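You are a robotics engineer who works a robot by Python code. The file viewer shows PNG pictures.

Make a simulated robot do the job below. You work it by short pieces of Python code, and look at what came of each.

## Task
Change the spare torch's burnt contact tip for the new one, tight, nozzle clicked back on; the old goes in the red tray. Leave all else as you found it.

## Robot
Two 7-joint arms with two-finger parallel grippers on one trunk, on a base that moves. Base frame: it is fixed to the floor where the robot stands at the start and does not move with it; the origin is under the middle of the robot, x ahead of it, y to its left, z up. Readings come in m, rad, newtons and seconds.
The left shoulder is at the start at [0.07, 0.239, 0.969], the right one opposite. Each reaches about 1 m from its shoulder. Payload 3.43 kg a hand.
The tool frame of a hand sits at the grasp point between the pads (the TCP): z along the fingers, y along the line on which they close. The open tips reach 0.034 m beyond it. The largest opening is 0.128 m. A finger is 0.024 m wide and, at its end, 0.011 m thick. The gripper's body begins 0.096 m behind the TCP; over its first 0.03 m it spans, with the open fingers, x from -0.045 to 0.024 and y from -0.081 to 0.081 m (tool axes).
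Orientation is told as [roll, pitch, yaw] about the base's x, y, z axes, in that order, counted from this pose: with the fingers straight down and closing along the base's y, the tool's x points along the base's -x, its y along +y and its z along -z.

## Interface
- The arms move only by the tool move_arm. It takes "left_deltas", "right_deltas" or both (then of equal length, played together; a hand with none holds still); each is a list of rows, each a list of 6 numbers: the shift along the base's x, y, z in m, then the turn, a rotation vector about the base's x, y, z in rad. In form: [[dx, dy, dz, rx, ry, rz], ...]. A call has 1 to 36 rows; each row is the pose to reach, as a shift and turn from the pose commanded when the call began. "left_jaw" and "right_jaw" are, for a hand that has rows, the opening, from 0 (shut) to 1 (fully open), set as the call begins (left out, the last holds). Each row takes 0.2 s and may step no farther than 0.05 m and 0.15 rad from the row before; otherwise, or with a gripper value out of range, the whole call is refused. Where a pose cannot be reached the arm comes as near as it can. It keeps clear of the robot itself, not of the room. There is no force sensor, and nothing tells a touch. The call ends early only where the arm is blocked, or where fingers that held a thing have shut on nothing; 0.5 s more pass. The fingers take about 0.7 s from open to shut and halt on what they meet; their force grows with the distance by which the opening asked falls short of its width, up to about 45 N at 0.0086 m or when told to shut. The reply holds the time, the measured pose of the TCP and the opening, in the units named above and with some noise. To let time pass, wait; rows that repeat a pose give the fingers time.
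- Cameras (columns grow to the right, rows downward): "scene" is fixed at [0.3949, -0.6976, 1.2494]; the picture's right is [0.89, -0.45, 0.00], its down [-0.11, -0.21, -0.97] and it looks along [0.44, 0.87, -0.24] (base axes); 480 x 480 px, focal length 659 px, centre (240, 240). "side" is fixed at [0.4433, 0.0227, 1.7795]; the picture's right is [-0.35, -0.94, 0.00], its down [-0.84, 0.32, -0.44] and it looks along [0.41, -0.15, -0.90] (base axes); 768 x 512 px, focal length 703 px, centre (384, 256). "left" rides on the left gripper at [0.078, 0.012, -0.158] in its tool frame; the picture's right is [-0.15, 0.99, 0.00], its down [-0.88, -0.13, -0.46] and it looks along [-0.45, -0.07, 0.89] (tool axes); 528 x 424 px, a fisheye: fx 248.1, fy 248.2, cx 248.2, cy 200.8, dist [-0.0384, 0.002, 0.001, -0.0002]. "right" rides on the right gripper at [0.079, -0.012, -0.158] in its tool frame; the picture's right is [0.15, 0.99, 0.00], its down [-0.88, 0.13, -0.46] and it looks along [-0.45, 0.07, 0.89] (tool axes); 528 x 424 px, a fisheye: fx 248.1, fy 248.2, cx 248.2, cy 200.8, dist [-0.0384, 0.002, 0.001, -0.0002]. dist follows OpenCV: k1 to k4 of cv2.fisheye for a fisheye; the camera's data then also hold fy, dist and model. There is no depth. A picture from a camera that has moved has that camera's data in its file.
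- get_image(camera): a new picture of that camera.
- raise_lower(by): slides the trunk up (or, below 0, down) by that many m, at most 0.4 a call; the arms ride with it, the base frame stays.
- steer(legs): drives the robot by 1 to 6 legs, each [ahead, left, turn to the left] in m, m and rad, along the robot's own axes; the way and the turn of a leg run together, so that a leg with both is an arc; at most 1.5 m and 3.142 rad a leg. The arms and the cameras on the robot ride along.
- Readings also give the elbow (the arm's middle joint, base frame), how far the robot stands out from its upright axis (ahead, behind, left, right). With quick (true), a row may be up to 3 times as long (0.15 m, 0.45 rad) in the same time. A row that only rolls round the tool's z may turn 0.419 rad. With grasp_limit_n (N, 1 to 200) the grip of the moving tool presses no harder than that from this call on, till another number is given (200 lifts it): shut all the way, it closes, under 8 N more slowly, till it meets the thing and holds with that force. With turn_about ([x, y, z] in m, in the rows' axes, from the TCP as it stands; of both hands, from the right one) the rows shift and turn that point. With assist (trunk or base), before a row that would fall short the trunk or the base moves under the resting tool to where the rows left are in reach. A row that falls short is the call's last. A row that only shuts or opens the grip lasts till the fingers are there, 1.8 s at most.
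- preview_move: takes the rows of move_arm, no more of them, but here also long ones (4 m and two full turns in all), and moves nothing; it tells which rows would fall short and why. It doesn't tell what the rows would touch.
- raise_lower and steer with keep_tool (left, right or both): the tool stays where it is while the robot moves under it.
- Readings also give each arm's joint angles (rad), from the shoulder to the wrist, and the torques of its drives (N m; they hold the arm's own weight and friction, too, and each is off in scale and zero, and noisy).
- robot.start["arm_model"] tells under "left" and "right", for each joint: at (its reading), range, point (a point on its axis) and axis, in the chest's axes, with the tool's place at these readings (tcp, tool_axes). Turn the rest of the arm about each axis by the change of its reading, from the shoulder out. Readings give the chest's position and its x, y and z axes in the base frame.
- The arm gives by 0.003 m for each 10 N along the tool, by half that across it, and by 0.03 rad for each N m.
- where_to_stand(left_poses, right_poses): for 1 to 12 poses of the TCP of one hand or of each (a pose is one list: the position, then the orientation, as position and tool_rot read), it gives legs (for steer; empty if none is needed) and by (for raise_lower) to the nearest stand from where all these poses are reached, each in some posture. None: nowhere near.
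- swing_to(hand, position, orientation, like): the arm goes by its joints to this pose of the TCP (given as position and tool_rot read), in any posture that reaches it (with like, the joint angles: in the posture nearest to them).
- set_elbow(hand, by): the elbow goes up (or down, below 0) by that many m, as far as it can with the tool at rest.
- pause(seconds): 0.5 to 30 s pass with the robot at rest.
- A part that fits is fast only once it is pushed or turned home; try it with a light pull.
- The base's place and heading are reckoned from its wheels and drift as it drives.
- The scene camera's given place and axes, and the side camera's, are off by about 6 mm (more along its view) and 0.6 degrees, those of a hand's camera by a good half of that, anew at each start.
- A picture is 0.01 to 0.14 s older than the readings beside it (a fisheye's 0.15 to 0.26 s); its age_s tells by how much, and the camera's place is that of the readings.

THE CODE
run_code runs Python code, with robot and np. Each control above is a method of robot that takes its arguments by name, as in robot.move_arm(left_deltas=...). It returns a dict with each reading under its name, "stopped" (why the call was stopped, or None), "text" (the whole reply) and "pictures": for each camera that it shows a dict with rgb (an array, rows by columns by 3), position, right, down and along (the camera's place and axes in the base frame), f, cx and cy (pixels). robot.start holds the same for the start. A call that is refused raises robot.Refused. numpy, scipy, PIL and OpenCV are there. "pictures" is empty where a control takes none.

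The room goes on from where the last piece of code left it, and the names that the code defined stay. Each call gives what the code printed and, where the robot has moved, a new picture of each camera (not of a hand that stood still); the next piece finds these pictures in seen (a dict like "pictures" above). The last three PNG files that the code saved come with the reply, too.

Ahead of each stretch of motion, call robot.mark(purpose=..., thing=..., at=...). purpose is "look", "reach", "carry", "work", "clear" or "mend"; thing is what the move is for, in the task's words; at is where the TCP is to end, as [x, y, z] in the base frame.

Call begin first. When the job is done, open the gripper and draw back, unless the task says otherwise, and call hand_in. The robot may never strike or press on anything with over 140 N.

Request:
begin()

```text
The code runs in /workdir/runs/start0.
time_s: 0.0
left_position: [0.5807, 0.2176, 1.1496]
left_tool_rot: [0.0, 0.003, 0.003]
left_gripper_width: 0.1279
left_joint angles: [2.311, 0.518, -1.662, 1.271, -1.012, 2.011, -2.29]
left_joint torques: [24.83, -0.76, 10.29, -3.08, 0.12, 0.14, 0.24]
left_elbow: [0.3606, 0.4222, 1.2291]
right_position: [0.6218, -0.3224, 1.1544]
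right_tool_rot: [-0.002, 0.002, -0.001]
right_gripper_width: 0.1278
right_joint angles: [2.372, 0.555, -1.89, 1.045, -1.042, 2.011, -2.642]
right_joint torques: [24.35, -6.62, 5.91, -4.56, 0.05, -0.05, -0.19]
right_elbow: [0.342, -0.4393, 1.2364]
trunk travel left (down, up): [-0.449, 0.491]
robot x, y, heading: [0.003, 0.0019, 0.001]
stands out: [0.679, 0.299, 0.5, 0.52]
chest position: [0.0038, -0.0014, 0.9678]
chest axes: [[1.0, 0.0, -0.0041], [0.0, 1.0, 0.0002], [0.0041, -0.0002, 1.0]]
at 0 s; pictures: scene, right, left, side
```

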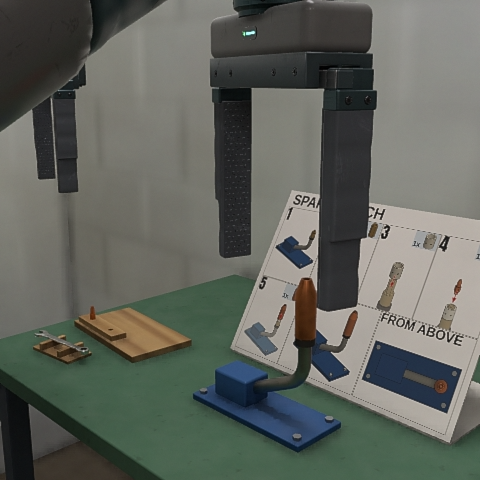

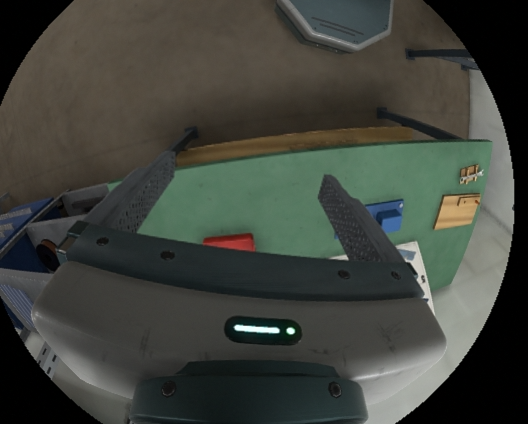

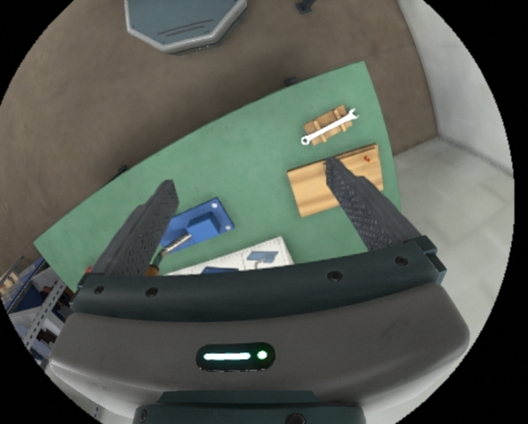

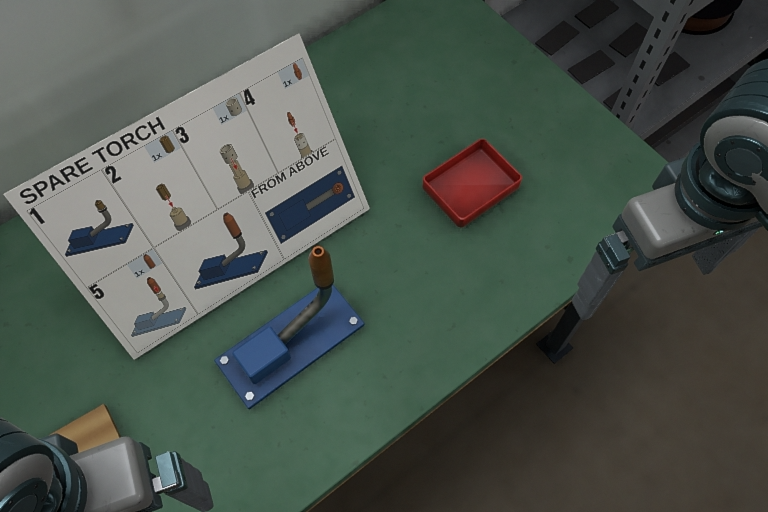

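```python
from PIL import Image
import cv2
print(robot.start.keys())
P=robot.start['pictures']
for k,v in P.items():
    print(k,{a:(b if a!='rgb' else b.shape) for a,b in v.items()})
def crop(p,box,name,s=4):
    rgb=p['rgb'] if isinstance(p,dict) else p
    im=Image.fromarray(rgb.astype(np.uint8)).crop(box)
    im=im.resize((int(im.width*s),int(im.height*s)),Image.LANCZOS); im.save(name)
crop(P['side'],(0,20,400,420),'a.png',3)
crop(P['scene'],(180,180,480,480),'b.png',4)
crop(P['scene'],(20,280,220,400),'c.png',6)
print(robot.start['arm_model'])
```

```text
dict_keys(['stopped', 'text', 'time_s', 'left_position', 'left_tool_rot', 'left_gripper_width', 'left_joint angles', 'left_joint torques', 'left_elbow', 'right_position', 'right_tool_rot', 'right_gripper_width', 'right_joint angles', 'right_joint torques', 'right_elbow', 'trunk travel left (down, up)', 'robot x, y, heading', 'stands out', 'chest position', 'chest axes', 'pictures', 'arm_model'])
scene {'position': array([ 0.3949, -0.6976,  1.2494]), 'right': array([ 0.8924, -0.4512,  0.    ]), 'down': array([-0.1077, -0.213 , -0.9711]), 'along': array([ 0.4382,  0.8666, -0.2386]), 'f': 659.4, 'cx': 240.0, 'cy': 240.0, 'age_s': 0.078, 'rgb': (480, 480, 3)}
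right {'position': array([ 0.5433, -0.3325,  1.3126]), 'right': array([-1.462e-01,  9.892e-01,  2.000e-04]), 'down': array([0.88  , 0.1299, 0.4568]), 'along': array([ 0.4518,  0.067 , -0.8896]), 'f': 248.1, 'cx': 248.2, 'cy': 200.8, 'fy': 248.2, 'dist': array([-0.0384,  0.002 ,  0.001 , -0.0002]), 'model': 'fisheye', 'age_s': 0.206, 'rgb': (424, 528, 3)}
left {'position': array([0.5024, 0.2296, 1.3083]), 'right': array([ 1.442e-01,  9.895e-01, -4.000e-04]), 'down': array([ 0.881 , -0.1283,  0.4554]), 'along': array([ 0.4506, -0.066 , -0.8903]), 'f': 248.1, 'cx': 248.2, 'cy': 200.8, 'fy': 248.2, 'dist': array([-0.0384,  0.002 ,  0.001 , -0.0002]), 'model': 'fisheye', 'age_s': 0.176, 'rgb': (424, 528, 3)}
side {'position': array([0.4433, 0.0227, 1.7795]), 'right': array([-0.3515, -0.9362,  0.    ]), 'down': array([-0.8412,  0.3158, -0.4389]), 'along': array([ 0.4109, -0.1542, -0.8986]), 'f': 703.4, 'cx': 384.0, 'cy': 256.0, 'age_s': 0.076, 'rgb': (512, 768, 3)}
{'left': {'at': [2.31099, 0.51784, -1.66138, 1.27077, -1.01212, 2.00992, -2.2897], 'range': [[-1.15192, 2.96706], [-0.40143, 2.56563], [-2.56563, 2.56563], [0.03491, 2.51327], [-2.86234, 2.86234], [-2.00713, 2.00713], [-3.00197, 3.00197]], 'point': [[0.066, 0.1635, 0.0006], [0.066, 0.2397, 0.0006], [0.1482, 0.3033, 0.0762], [0.3537, 0.4235, 0.2614], [0.4335, 0.3741, 0.3235], [0.5694, 0.2183, 0.4218], [0.5698, 0.2183, 0.3668]], 'axis': [[0.0, -1.0, 0.0002], [-0.6775, 0.0002, 0.7355], [-0.6391, -0.4951, -0.5885], [0.6418, 0.0784, -0.7629], [-0.5938, 0.6803, -0.4296], [0.7517, 0.6595, 0.0052], [-0.0072, 0.0002, 1.0]], 'slides': [False, False, False, False, False, False, False], 'tcp': [0.5711, 0.2183, 0.1858], 'tool_axes': [[-1.0, -0.0013, -0.0072], [-0.0013, 1.0, -0.0002], [0.0072, -0.0002, -1.0]]}, 'right': {'at': [2.3719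, 0.55554, -1.89072, 1.04528, -1.04231, 2.0101, -2.64278], 'range': [[-1.15192, 2.96706], [-0.40143, 2.56563], [-2.56563, 2.56563], [0.03491, 2.51327], [-2.86234, 2.86234], [-2.00713, 2.00713], [-3.00197, 3.00197]], 'point': [[0.066, -0.1631, 0.0007], [0.066, -0.2392, 0.0007], [0.1417, -0.307, 0.0794], [0.337, -0.4388, 0.2678], [0.4295, -0.4202, 0.3292], [0.6107, -0.3211, 0.4278], [0.6111, -0.3211, 0.3728]], 'axis': [[0.0, -1.0, 0.0002], [0.721, -0.0002, -0.693], [0.5887, -0.5273, 0.6127], [-0.5694, 0.2674, 0.7773], [0.7917, 0.4331, 0.4309], [-0.4783, 0.8782, -0.0038], [0.0073, -0.0004, -1.0]], 'slides': [False, False, False, False, False, False, False], 'tcp': [0.6124, -0.3212, 0.1918], 'tool_axes': [[-1.0, 0.0001, -0.0073], [0.0001, 1.0, -0.0004], [0.0073, -0.0004, -1.0]]}}
at 0 s; pictures: a.png, b.png, c.png
```

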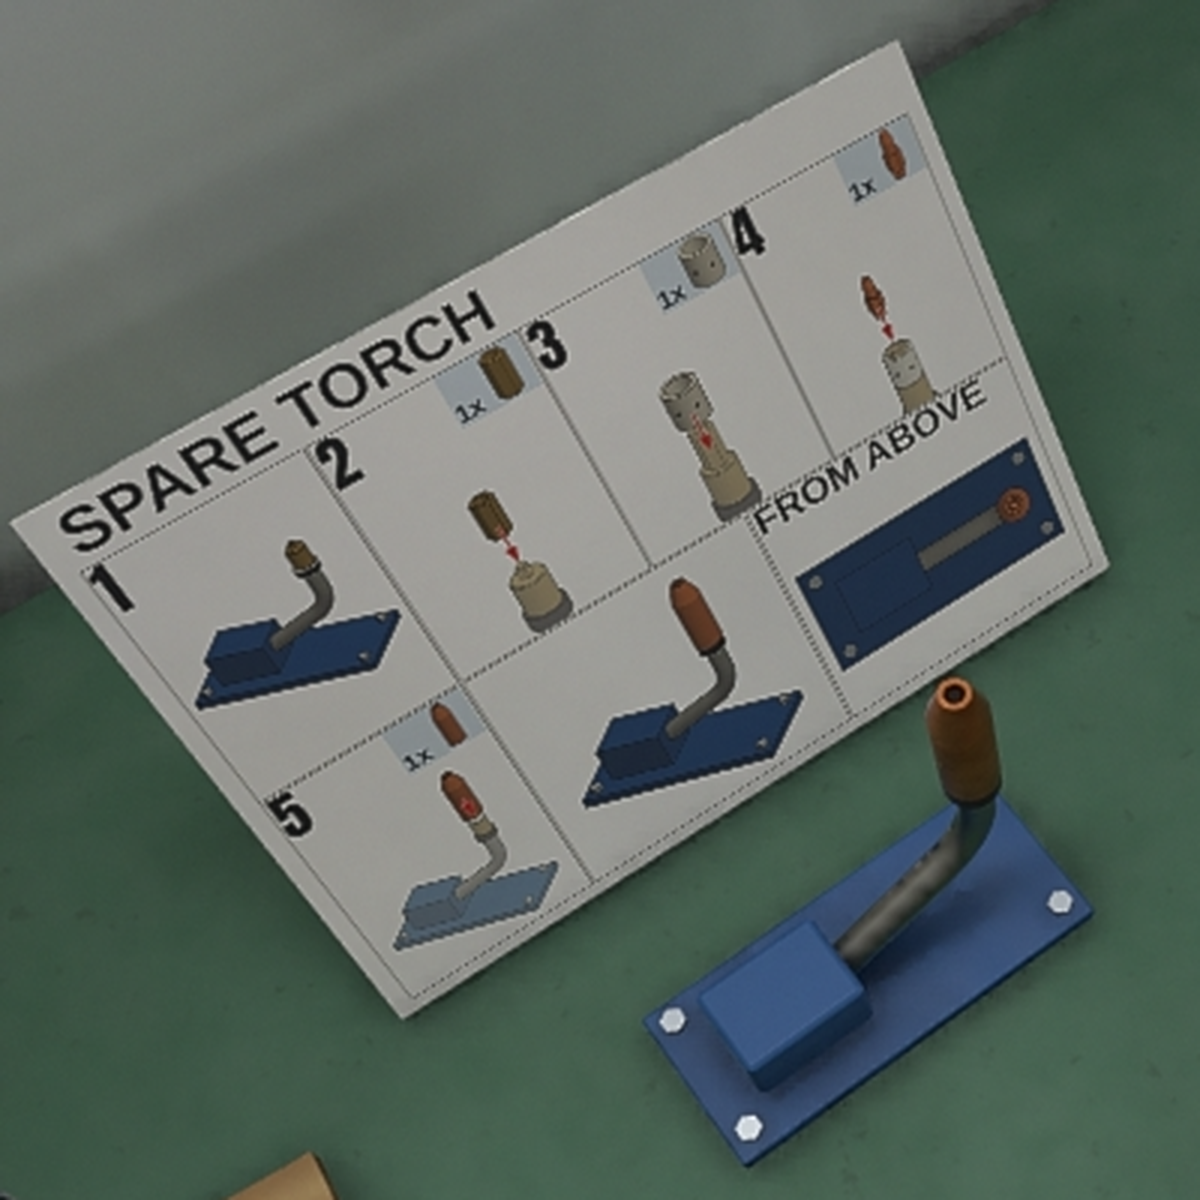

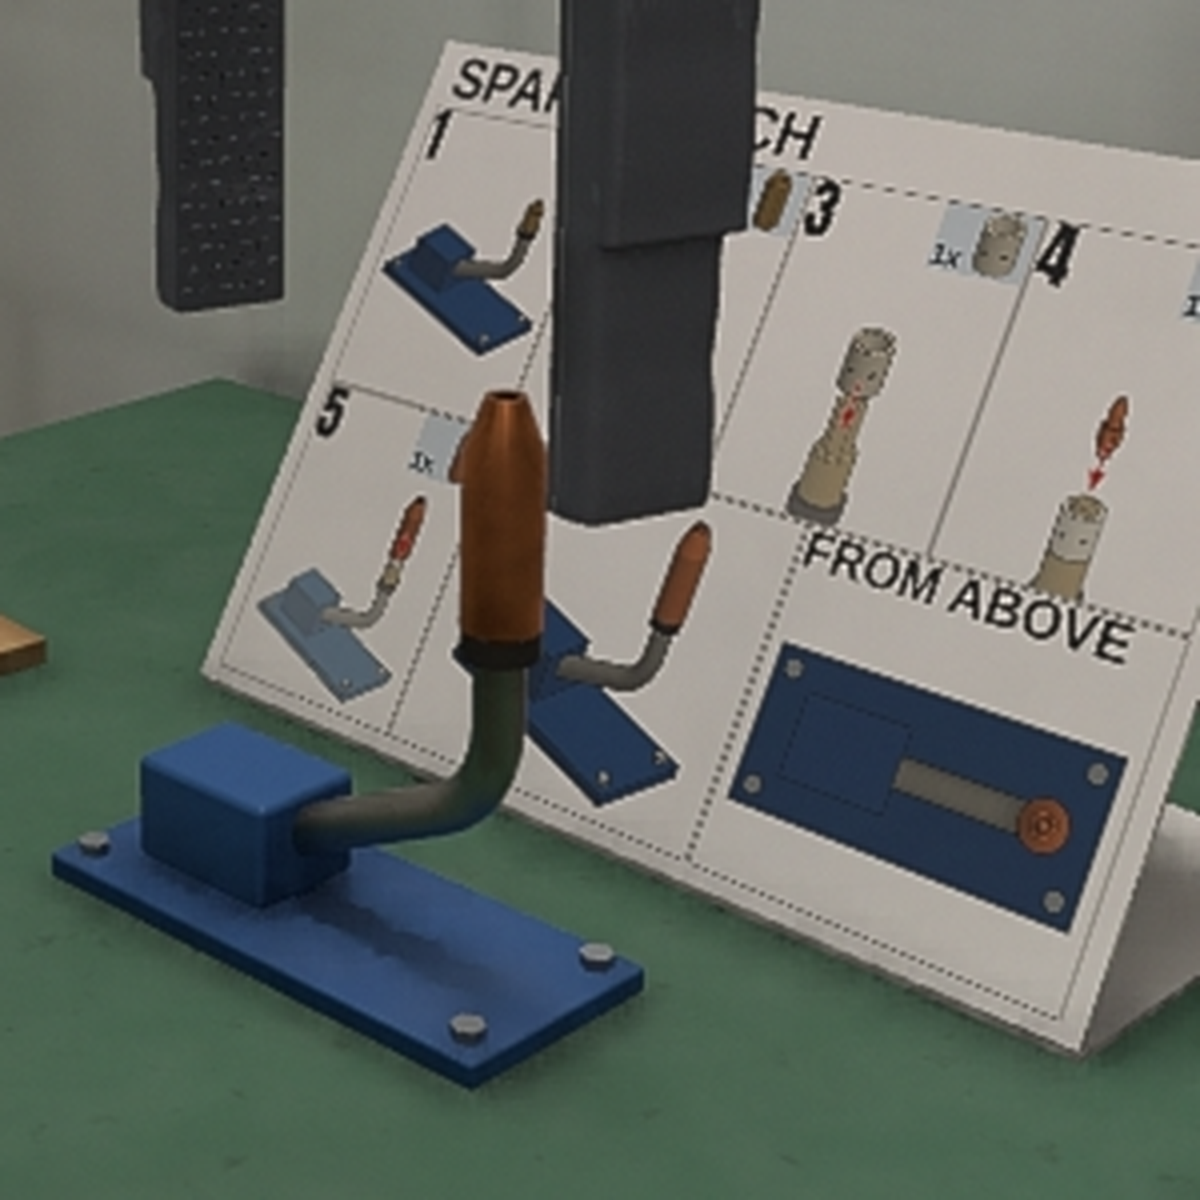

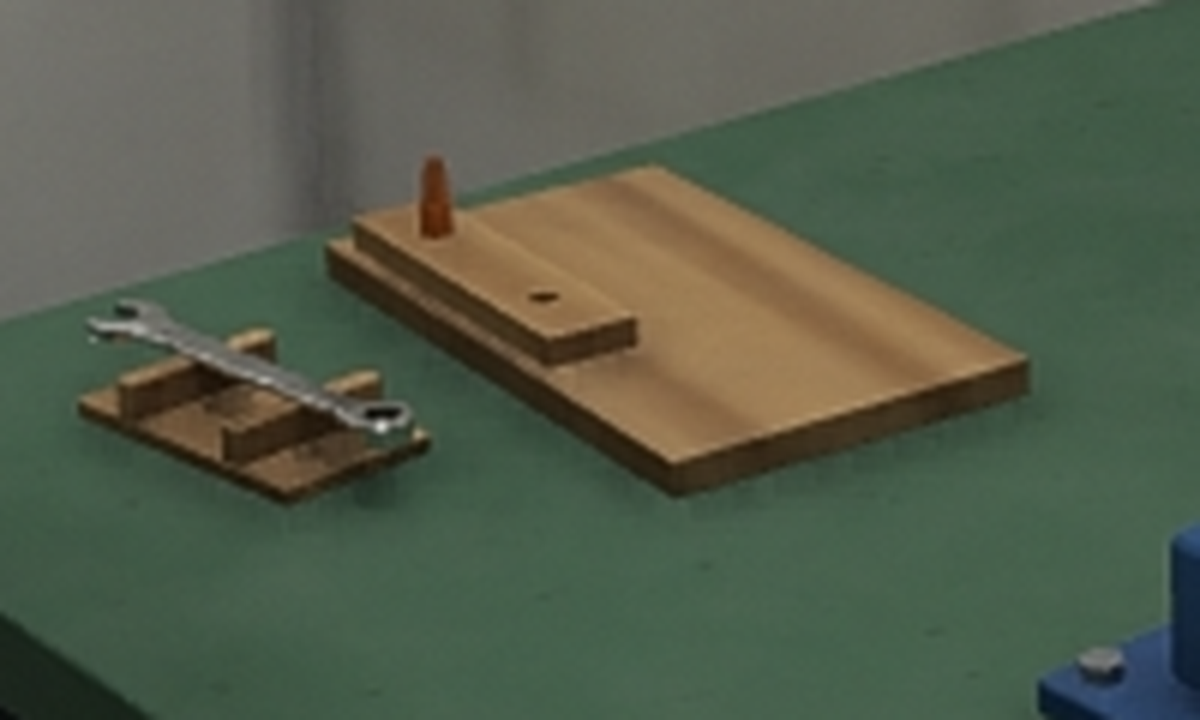

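```python
from scipy.spatial.transform import Rotation as Rot
from scipy.optimize import least_squares
np.set_printoptions(precision=4,suppress=True,linewidth=160)
def ray(p,u,v):
    x=(u-p['cx'])/p['f']; y=(v-p['cy'])/p.get('fy',p['f'])
    if p.get('model')=='fisheye':
        td=np.hypot(x,y); k=p['dist']; t=td
        for _ in range(20):
            t=t-(t*(1+k[0]*t**2+k[1]*t**4+k[2]*t**6+k[3]*t**8)-td)/(1+3*k[0]*t**2+5*k[1]*t**4+7*k[2]*t**6+9*k[3]*t**8)
        s=np.sin(t)/max(td,1e-9); d=np.array([x*s,y*s,np.cos(t)])
    else: d=np.array([x,y,1.])
    d=d[0]*p['right']+d[1]*p['down']+d[2]*p['along']
    return np.array(p['position']),d/np.linalg.norm(d)
def proj(p,X):
    X=np.asarray(X,float); d=X-p['position']; x=d@p['right']; y=d@p['down']; z=d@p['along']
    if p.get('model')=='fisheye':
        r=np.hypot(x,y); t=np.arctan2(r,z); k=p['dist']; td=t*(1+k[0]*t**2+k[1]*t**4+k[2]*t**6+k[3]*t**8)
        return np.stack([p['cx']+p['f']*td*x/r,p['cy']+p['fy']*td*y/r],-1)
    return np.stack([p['cx']+p['f']*x/z,p['cy']+p['f']*y/z],-1)
def tri(obs):
    A=np.zeros((3,3));b=np.zeros(3)
    for p,u,v in obs:
        o,d=ray(p,u,v);M=np.eye(3)-np.outer(d,d);A+=M;b+=M@o
    X=np.linalg.solve(A,b)
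    return X,[np.round(proj(p,X)-[u,v],1) for p,u,v in obs]
def onz(p,u,v,z):
    o,d=ray(p,u,v);return o+d*(z-o[2])/d[2]
def avg(cam,n=8):
    ims=[]
    for i in range(n):
        r=robot.get_image(camera=cam); p=r['pictures'][cam]; ims.append(p['rgb'].astype(float))
    p=dict(p);p['rgb']=np.mean(ims,0);return p
r=robot.get_image(camera='side');print(r['text'])
A0={c:avg(c) for c in ['scene','side','left','right']}
print(robot.get_image(camera='side')['text'])
crop(A0['side'],(200,230,380,420),'a.png',6)
crop(A0['left'],(270,90,400,230),'b.png',8)
crop(A0['side'],(130,40,340,240),'c.png',6)
```

```text
taken
taken
at 0 s; pictures: a.png, b.png, c.png
```

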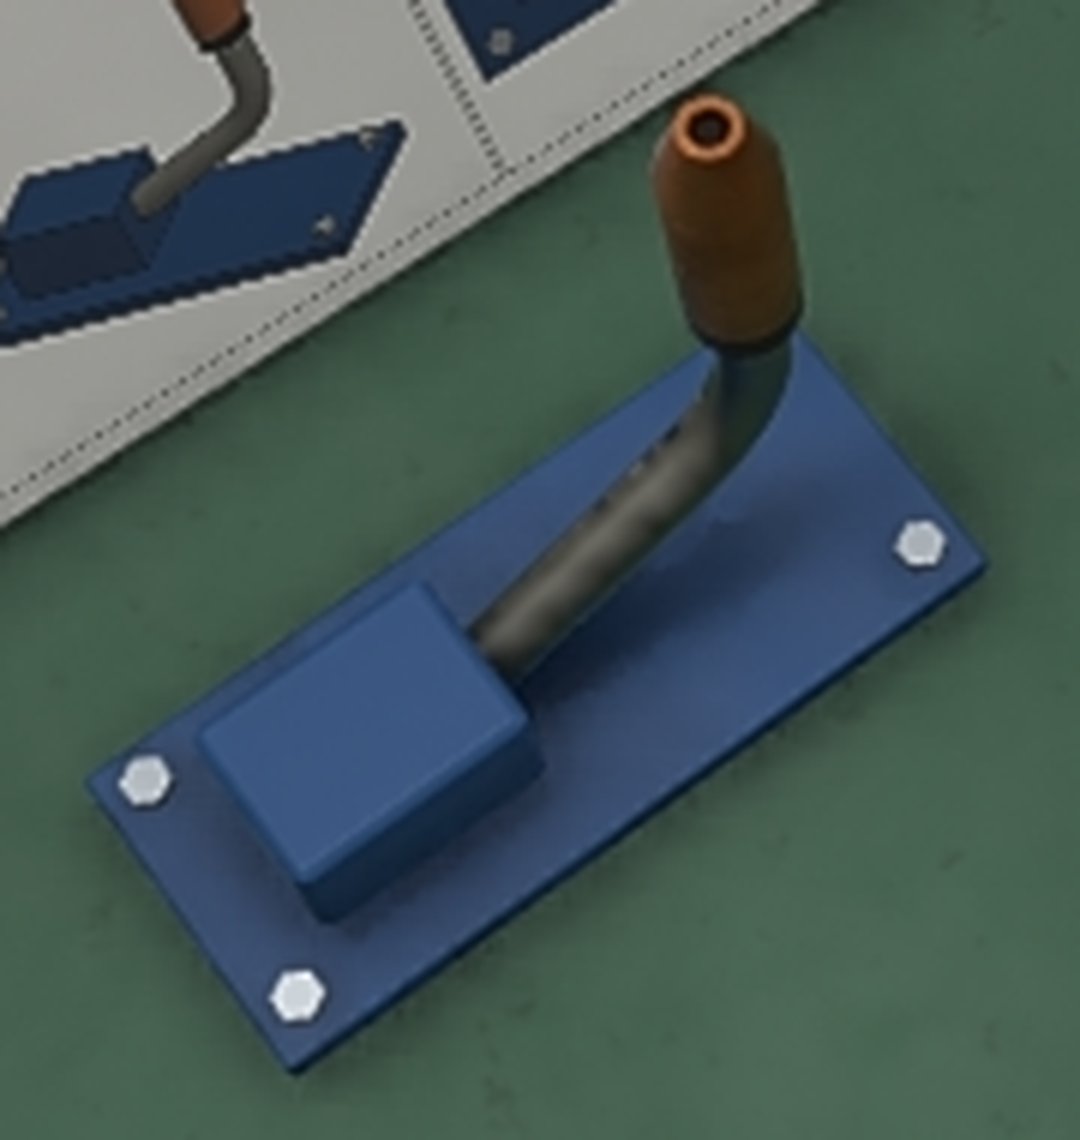

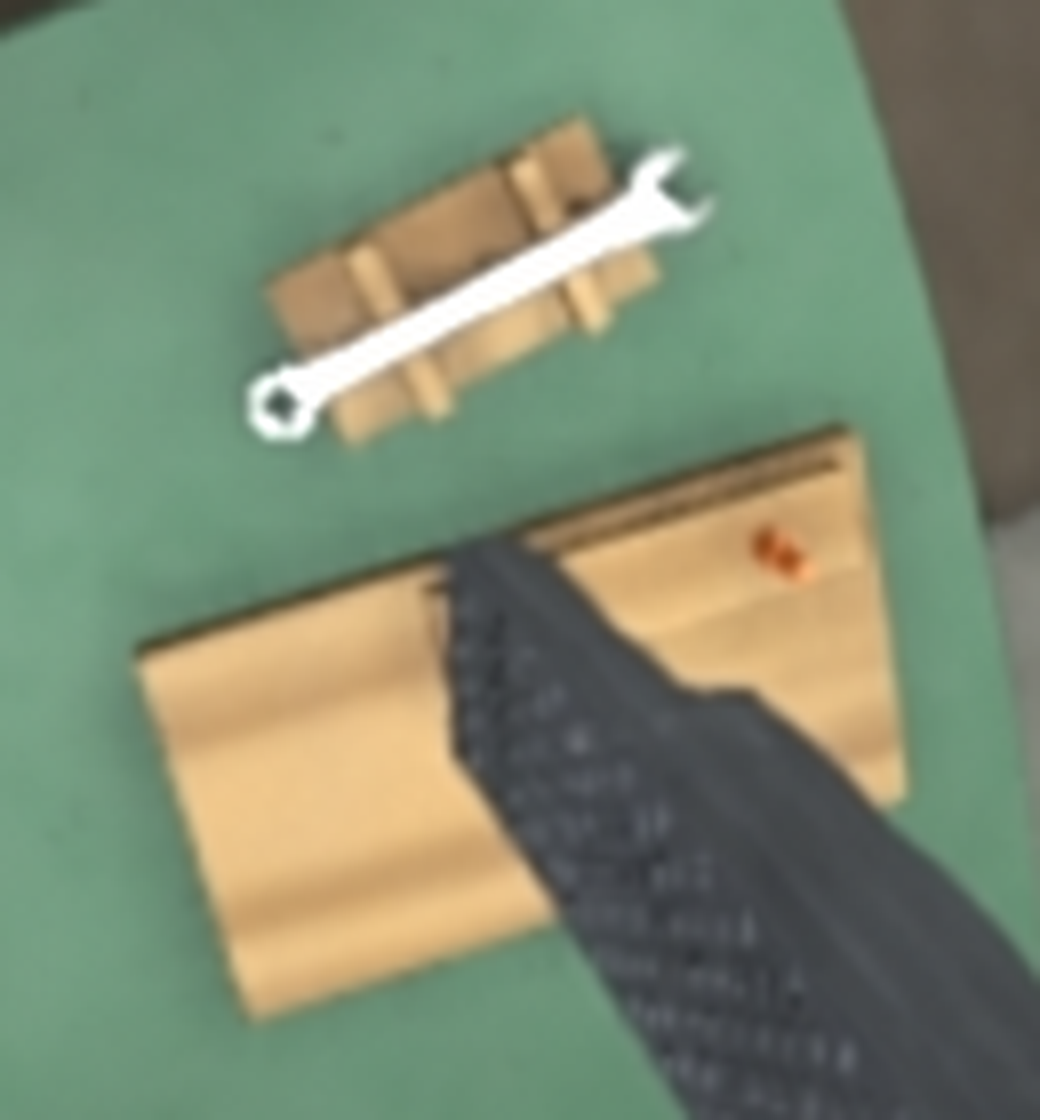

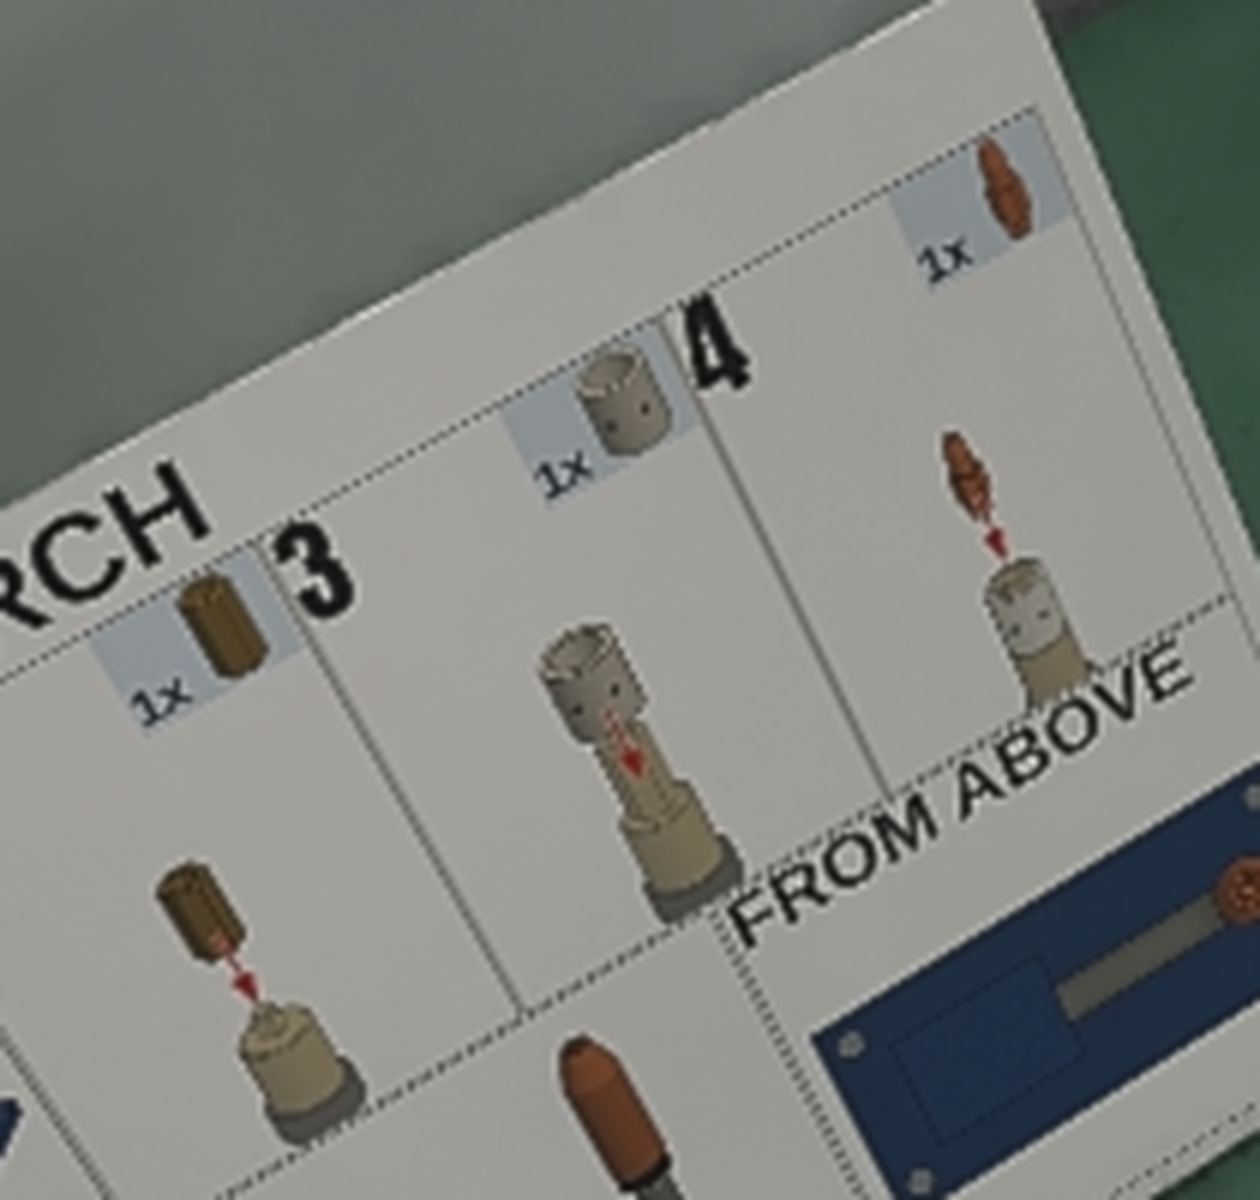

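```python
from PIL import ImageDraw
def crop(p,box,name,s=4,pts=None,gamma=1.0,grid=0):
    rgb=p['rgb'] if isinstance(p,dict) else p
    a=np.clip(255*(rgb/255.)**gamma,0,255)
    im=Image.fromarray(a.round().astype(np.uint8)).crop(box)
    im=im.resize((int(im.width*s),int(im.height*s)),Image.BICUBIC)
    d=ImageDraw.Draw(im)
    if grid:
        for u in range((box[0]//grid+1)*grid,box[2],grid):
            x=(u-box[0])*s; d.line([x,0,x,10],fill='yellow'); d.text((x+2,10),str(u),fill='yellow')
        for v in range((box[1]//grid+1)*grid,box[3],grid):
            y=(v-box[1])*s; d.line([0,y,10,y],fill='yellow'); d.text((12,y-5),str(v),fill='yellow')
    if pts is not None:
        for u,v in pts:
            x=(u-box[0])*s;y=(v-box[1])*s; d.ellipse([x-1.5,y-1.5,x+1.5,y+1.5],fill='cyan')
    if name: im.save(name)
    return im
crop(A0['scene'],(180,265,360,460),'a.png',6,gamma=.8)
crop(A0['left'],(130,170,310,290),'b.png',7)
crop(A0['right'],(330,130,500,290),'c.png',7)
```

```text
at 0 s; pictures: a.png, b.png, c.png
```

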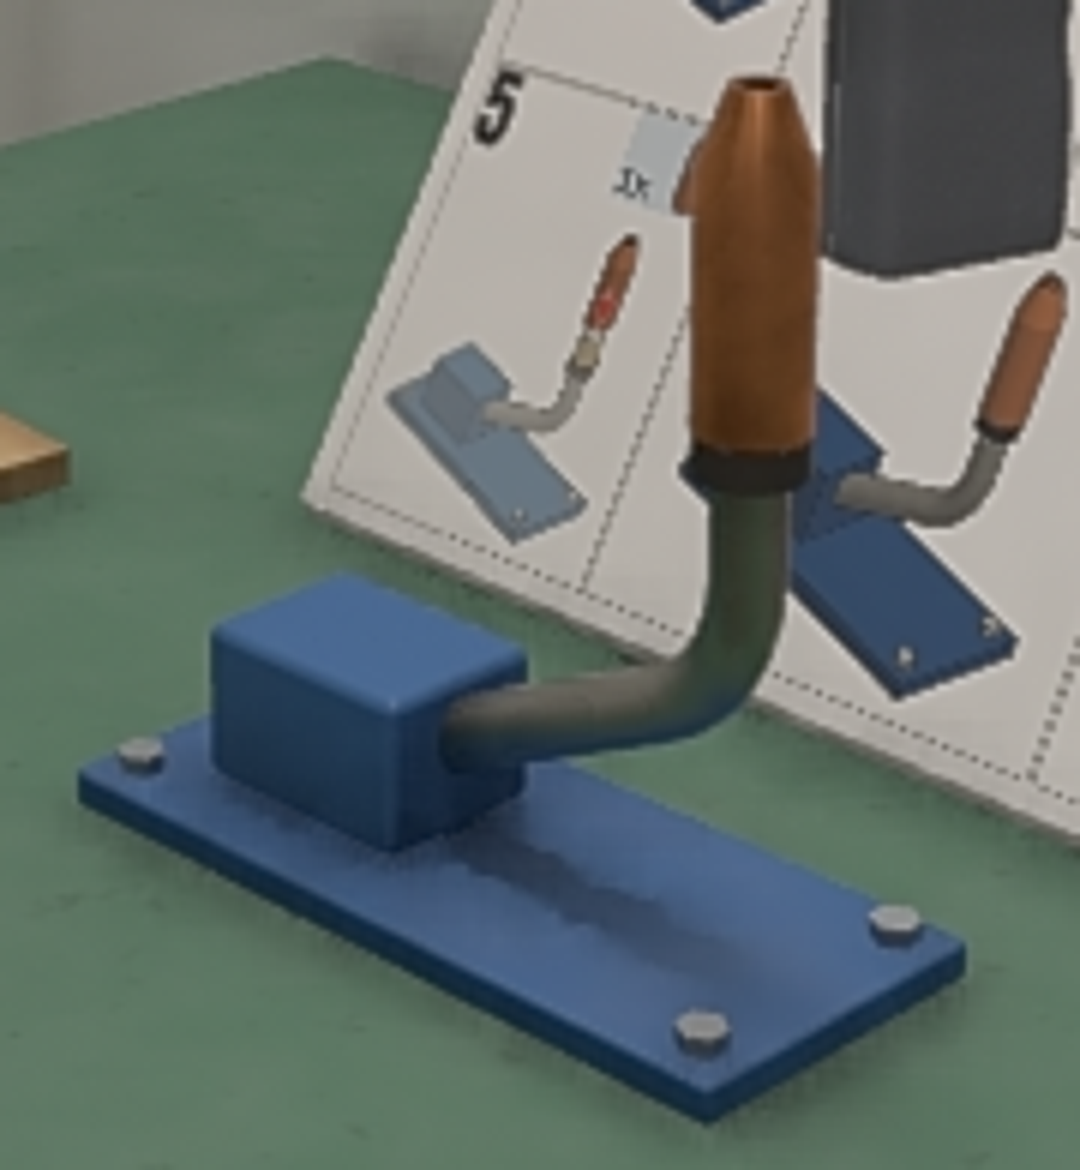

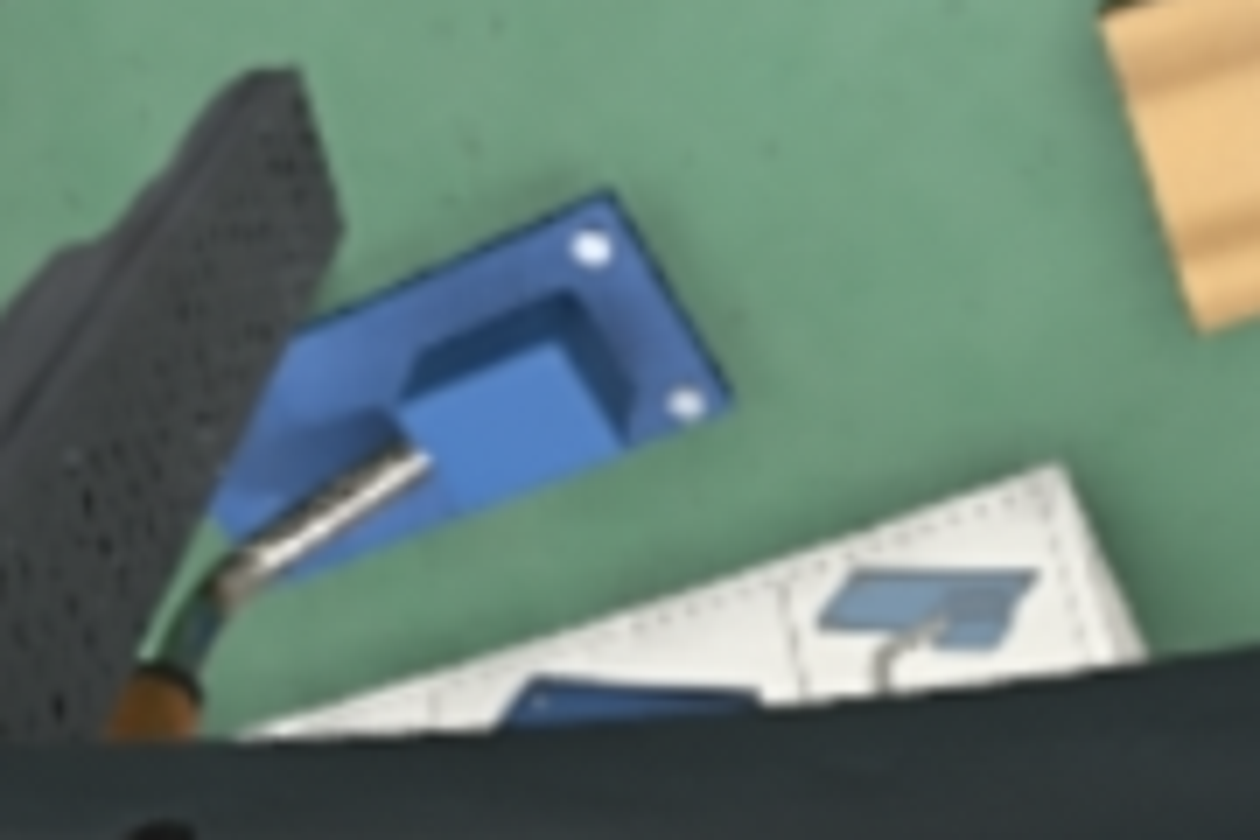

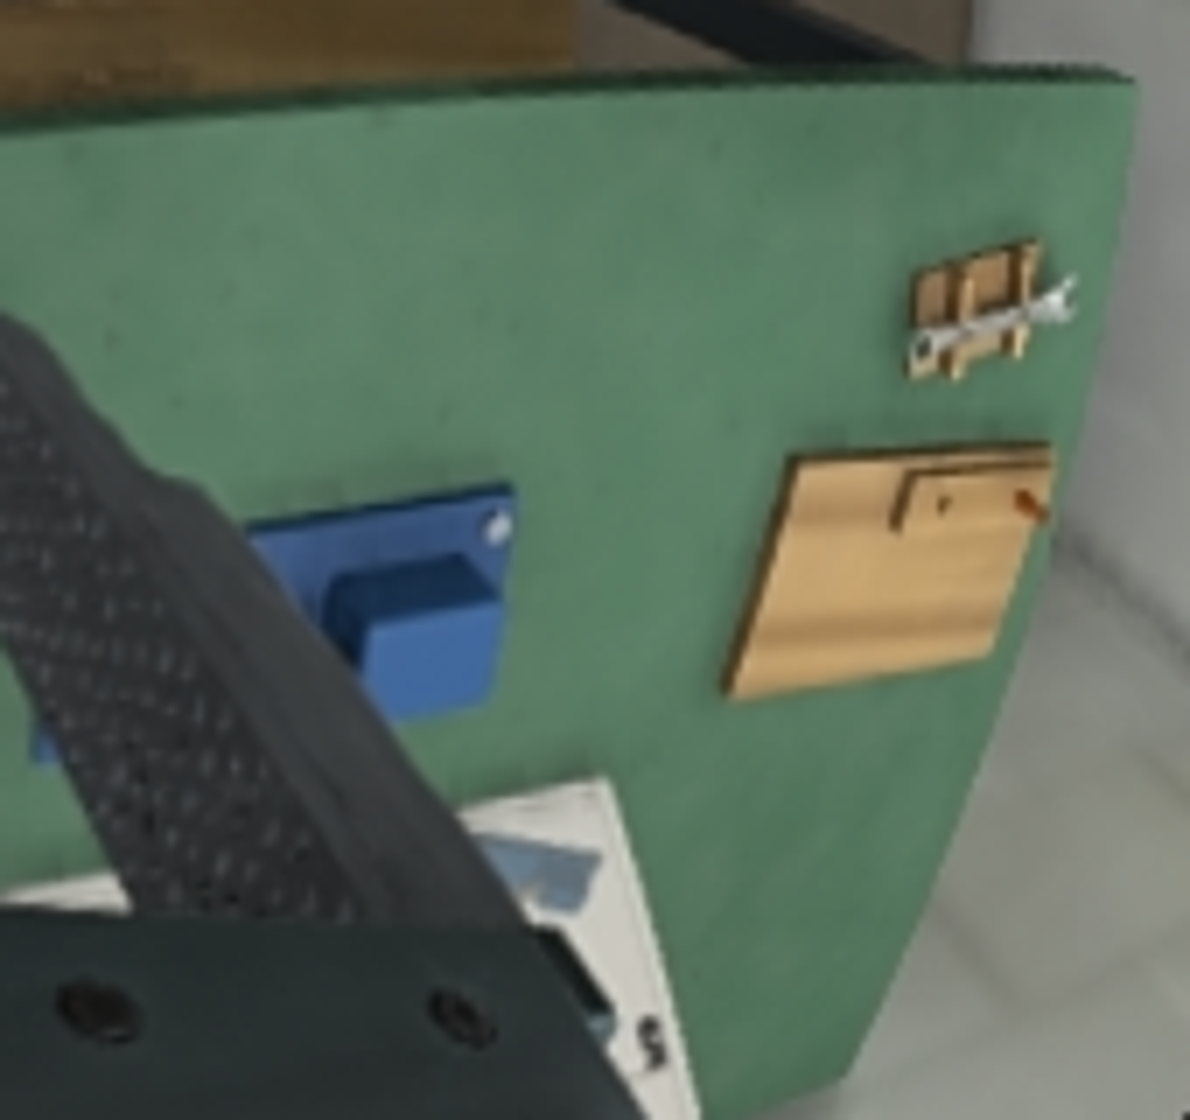

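```python
sc,sd,L,R=[A0[k] for k in ['scene','side','left','right']]
def c(box,s): return lambda x,y:(box[0]+x/s,box[1]+y/s)
sdA=c((200,230),6);scA=c((180,265),6);LA=c((130,170),7);RA=c((330,130),7);LB=c((270,90),8);scB=c((20,280),6);sdB=c((0,20),3);scC=c((180,180),4)
O={
'boltFL':[('side',*sdA(298,994)),('scene',*scA(141,750)),('left',*LA(591,247)),('right',*RA(498,526))],
'boltBL':[('side',*sdA(146,779)),('left',*LA(686,404))],
'boltFR':[('side',*sdA(920,543)),('scene',*scA(703,1026))],
'noztop':[('side',*sdA(709,127)),('scene',*scA(760,83))],
'boardFR':[('scene',*scB(675,465)),('left',*LB(137,662)),('right',*RA(796,463))],
'boardBR':[('scene',*scB(1029,358)),('left',*LB(252,1022)),('right',*RA(732,699)),('side',104.5,404)],
'boardFL':[('scene',*scB(326,243)),('left',*LB(860,434)),('right',*RA(1055,450))],
'boardBL':[('scene',*scB(655,165)),('left',*LB(908,797)),('right',*RA(990,655))],
'ring':[('scene',*scB(382,414)),('left',*LB(281,405)),('right',*RA(924,347))],
'newtop':[('scene',*scB(434,157)),('left',*LB(803,570)),('right',*RA(1043,517))],
'sheetBL':[('scene',*scA(301,497)),('left',*LA(1058,462)),('right',*RA(606,777)),('side',*sdB(403,1018))],
'sheetBR':[('scene',*scC(1080,1052)),('side',*sdB(1108,566))],
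'sheetTL':[('scene',*scC(447,42)),('side',*sdB(11,523))],
'plateFL':[('side',*sdA(294,1068)),('scene',*scA(79,774)),('left',*LA(606,195)),('right',*RA(516,492))],
'plateFR':[('side',*sdA(988,562)),('scene',*scA(709,1095))],
'openend':[('scene',*scB(118,318)),('left',*LB(685,188))],
'hole2':[('scene',*scB(543,297)),('right',*RA(943,504))],
}
for k,o in O.items():
    X,e=tri([(A0[a],u,v) for a,u,v in o]);print(k,X,e)
```

```text
boltFL [0.7498 0.1126 0.8102] [array([-3. ,  0.6]), array([ 3. , -2.2]), array([-1.2, -1.8]), array([-0.5, -0.6])]
boltBL [0.8165 0.1313 0.8083] [array([-2.6, -1.7]), array([-1.3, -1.3])]
boltFR [ 0.7998 -0.0632  0.8121] [array([-0. ,  2.2]), array([ 2.4, -1. ])]
noztop [ 0.8267 -0.035   1.0081] [array([-0.2,  3.1]), array([ 2.7, -1.3])]
boardFR [0.6985 0.2874 0.8022] [array([ 2.9, -1.9]), array([ 0.2, -1.7]), array([-0.2, -0.6])]
boardBR [0.8125 0.3078 0.8074] [array([ 2.5, -2.9]), array([-1.9, -2.2]), array([-0.6, -1.1]), array([-4.8, -0.2])]
boardFL [0.6545 0.5113 0.7998] [array([ 2.6, -1.9]), array([ 0.5, -1.1]), array([-0.4, -1.1])]
boardBL [0.7723 0.5357 0.8011] [array([ 2.8, -2.6]), array([ 0.4, -1.7]), array([-0.4, -1. ])]
ring [0.6278 0.3306 0.8153] [array([ 2.4, -2.3]), array([ 0.5, -1.5]), array([-0.7, -0.8])]
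newtop [0.6814 0.4735 0.8349] [array([ 2.5, -1.1]), array([ 0.2, -1.3]), array([ 0. , -0.7])]
sheetBL [0.8638 0.256  0.8005] [array([ 3. , -2.3]), array([-1.6, -1.7]), array([-0.1, -1. ]), array([-3.8,  0.2])]
sheetBR [ 0.973  -0.1507  0.8027] [array([ 2.8, -1.4]), array([-0.3,  2.4])]
sheetTL [1.0051 0.2961 1.0568] [array([ 2.2, -1.2]), array([-0.2,  3.7])]
plateFL [0.7358 0.1195 0.8039] [array([-3.5,  0.4]), array([ 2.8, -2.2]), array([-1.3, -1.4]), array([-0.6, -1.1])]
plateFR [ 0.792  -0.0778  0.8059] [array([-0. ,  1.9]), array([ 2.1, -0.9])]
openend [0.5779 0.4505 0.8068] [array([ 2.2, -0.5]), array([ 0. , -1.7])]
hole2 [0.7008 0.4337 0.7962] [array([1.4, 0.2]), array([ 0.4, -0.5])]
at 0 s; pictures: none, as the robot has not moved
```

```python
zt=0.796
for n,(u,v) in dict(e1=(305,512),e2=(570,300),tray=(472,186)).items(): print(n,onz(sd,u,v,zt))
for u,v in [(423,180),(482,140),(521,177),(461,221)]: print('trayrim',onz(sd,u,v,zt+.025))
for n,(u,v) in dict(cornerL=(364,61),e=(200,128),cornerR=(34,242)).items(): print(n,onz(L,u,v,zt))
crop(L,(90,0,400,200),'a.png',4,gamma=.7)
crop(R,(150,0,500,200),'b.png',3.5,gamma=.7)
crop(sd,(400,120,550,240),'c.png',6)
help(robot.where_to_stand); help(robot.steer); help(robot.move_arm)
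```

```text
e1 [0.5773 0.0839 0.796 ]
e2 [ 0.7251 -0.383   0.796 ]
tray [ 0.9617 -0.3256  0.796 ]
trayrim [ 0.9864 -0.2478  0.821 ]
trayrim [ 1.0241 -0.3679  0.821 ]
trayrim [ 0.9364 -0.3971  0.821 ]
trayrim [ 0.8962 -0.2751  0.821 ]
cornerL [0.4635 0.4868 0.796 ]
e [0.5771 0.1162 0.796 ]
cornerR [ 0.819  -0.6484  0.796 ]
Help on function call in module __main__:

call(**given)

Help on function call in module __main__:

call(**given)

Help on function call in module __main__:

call(**given)
at 0 s; pictures: a.png, b.png, c.png
```

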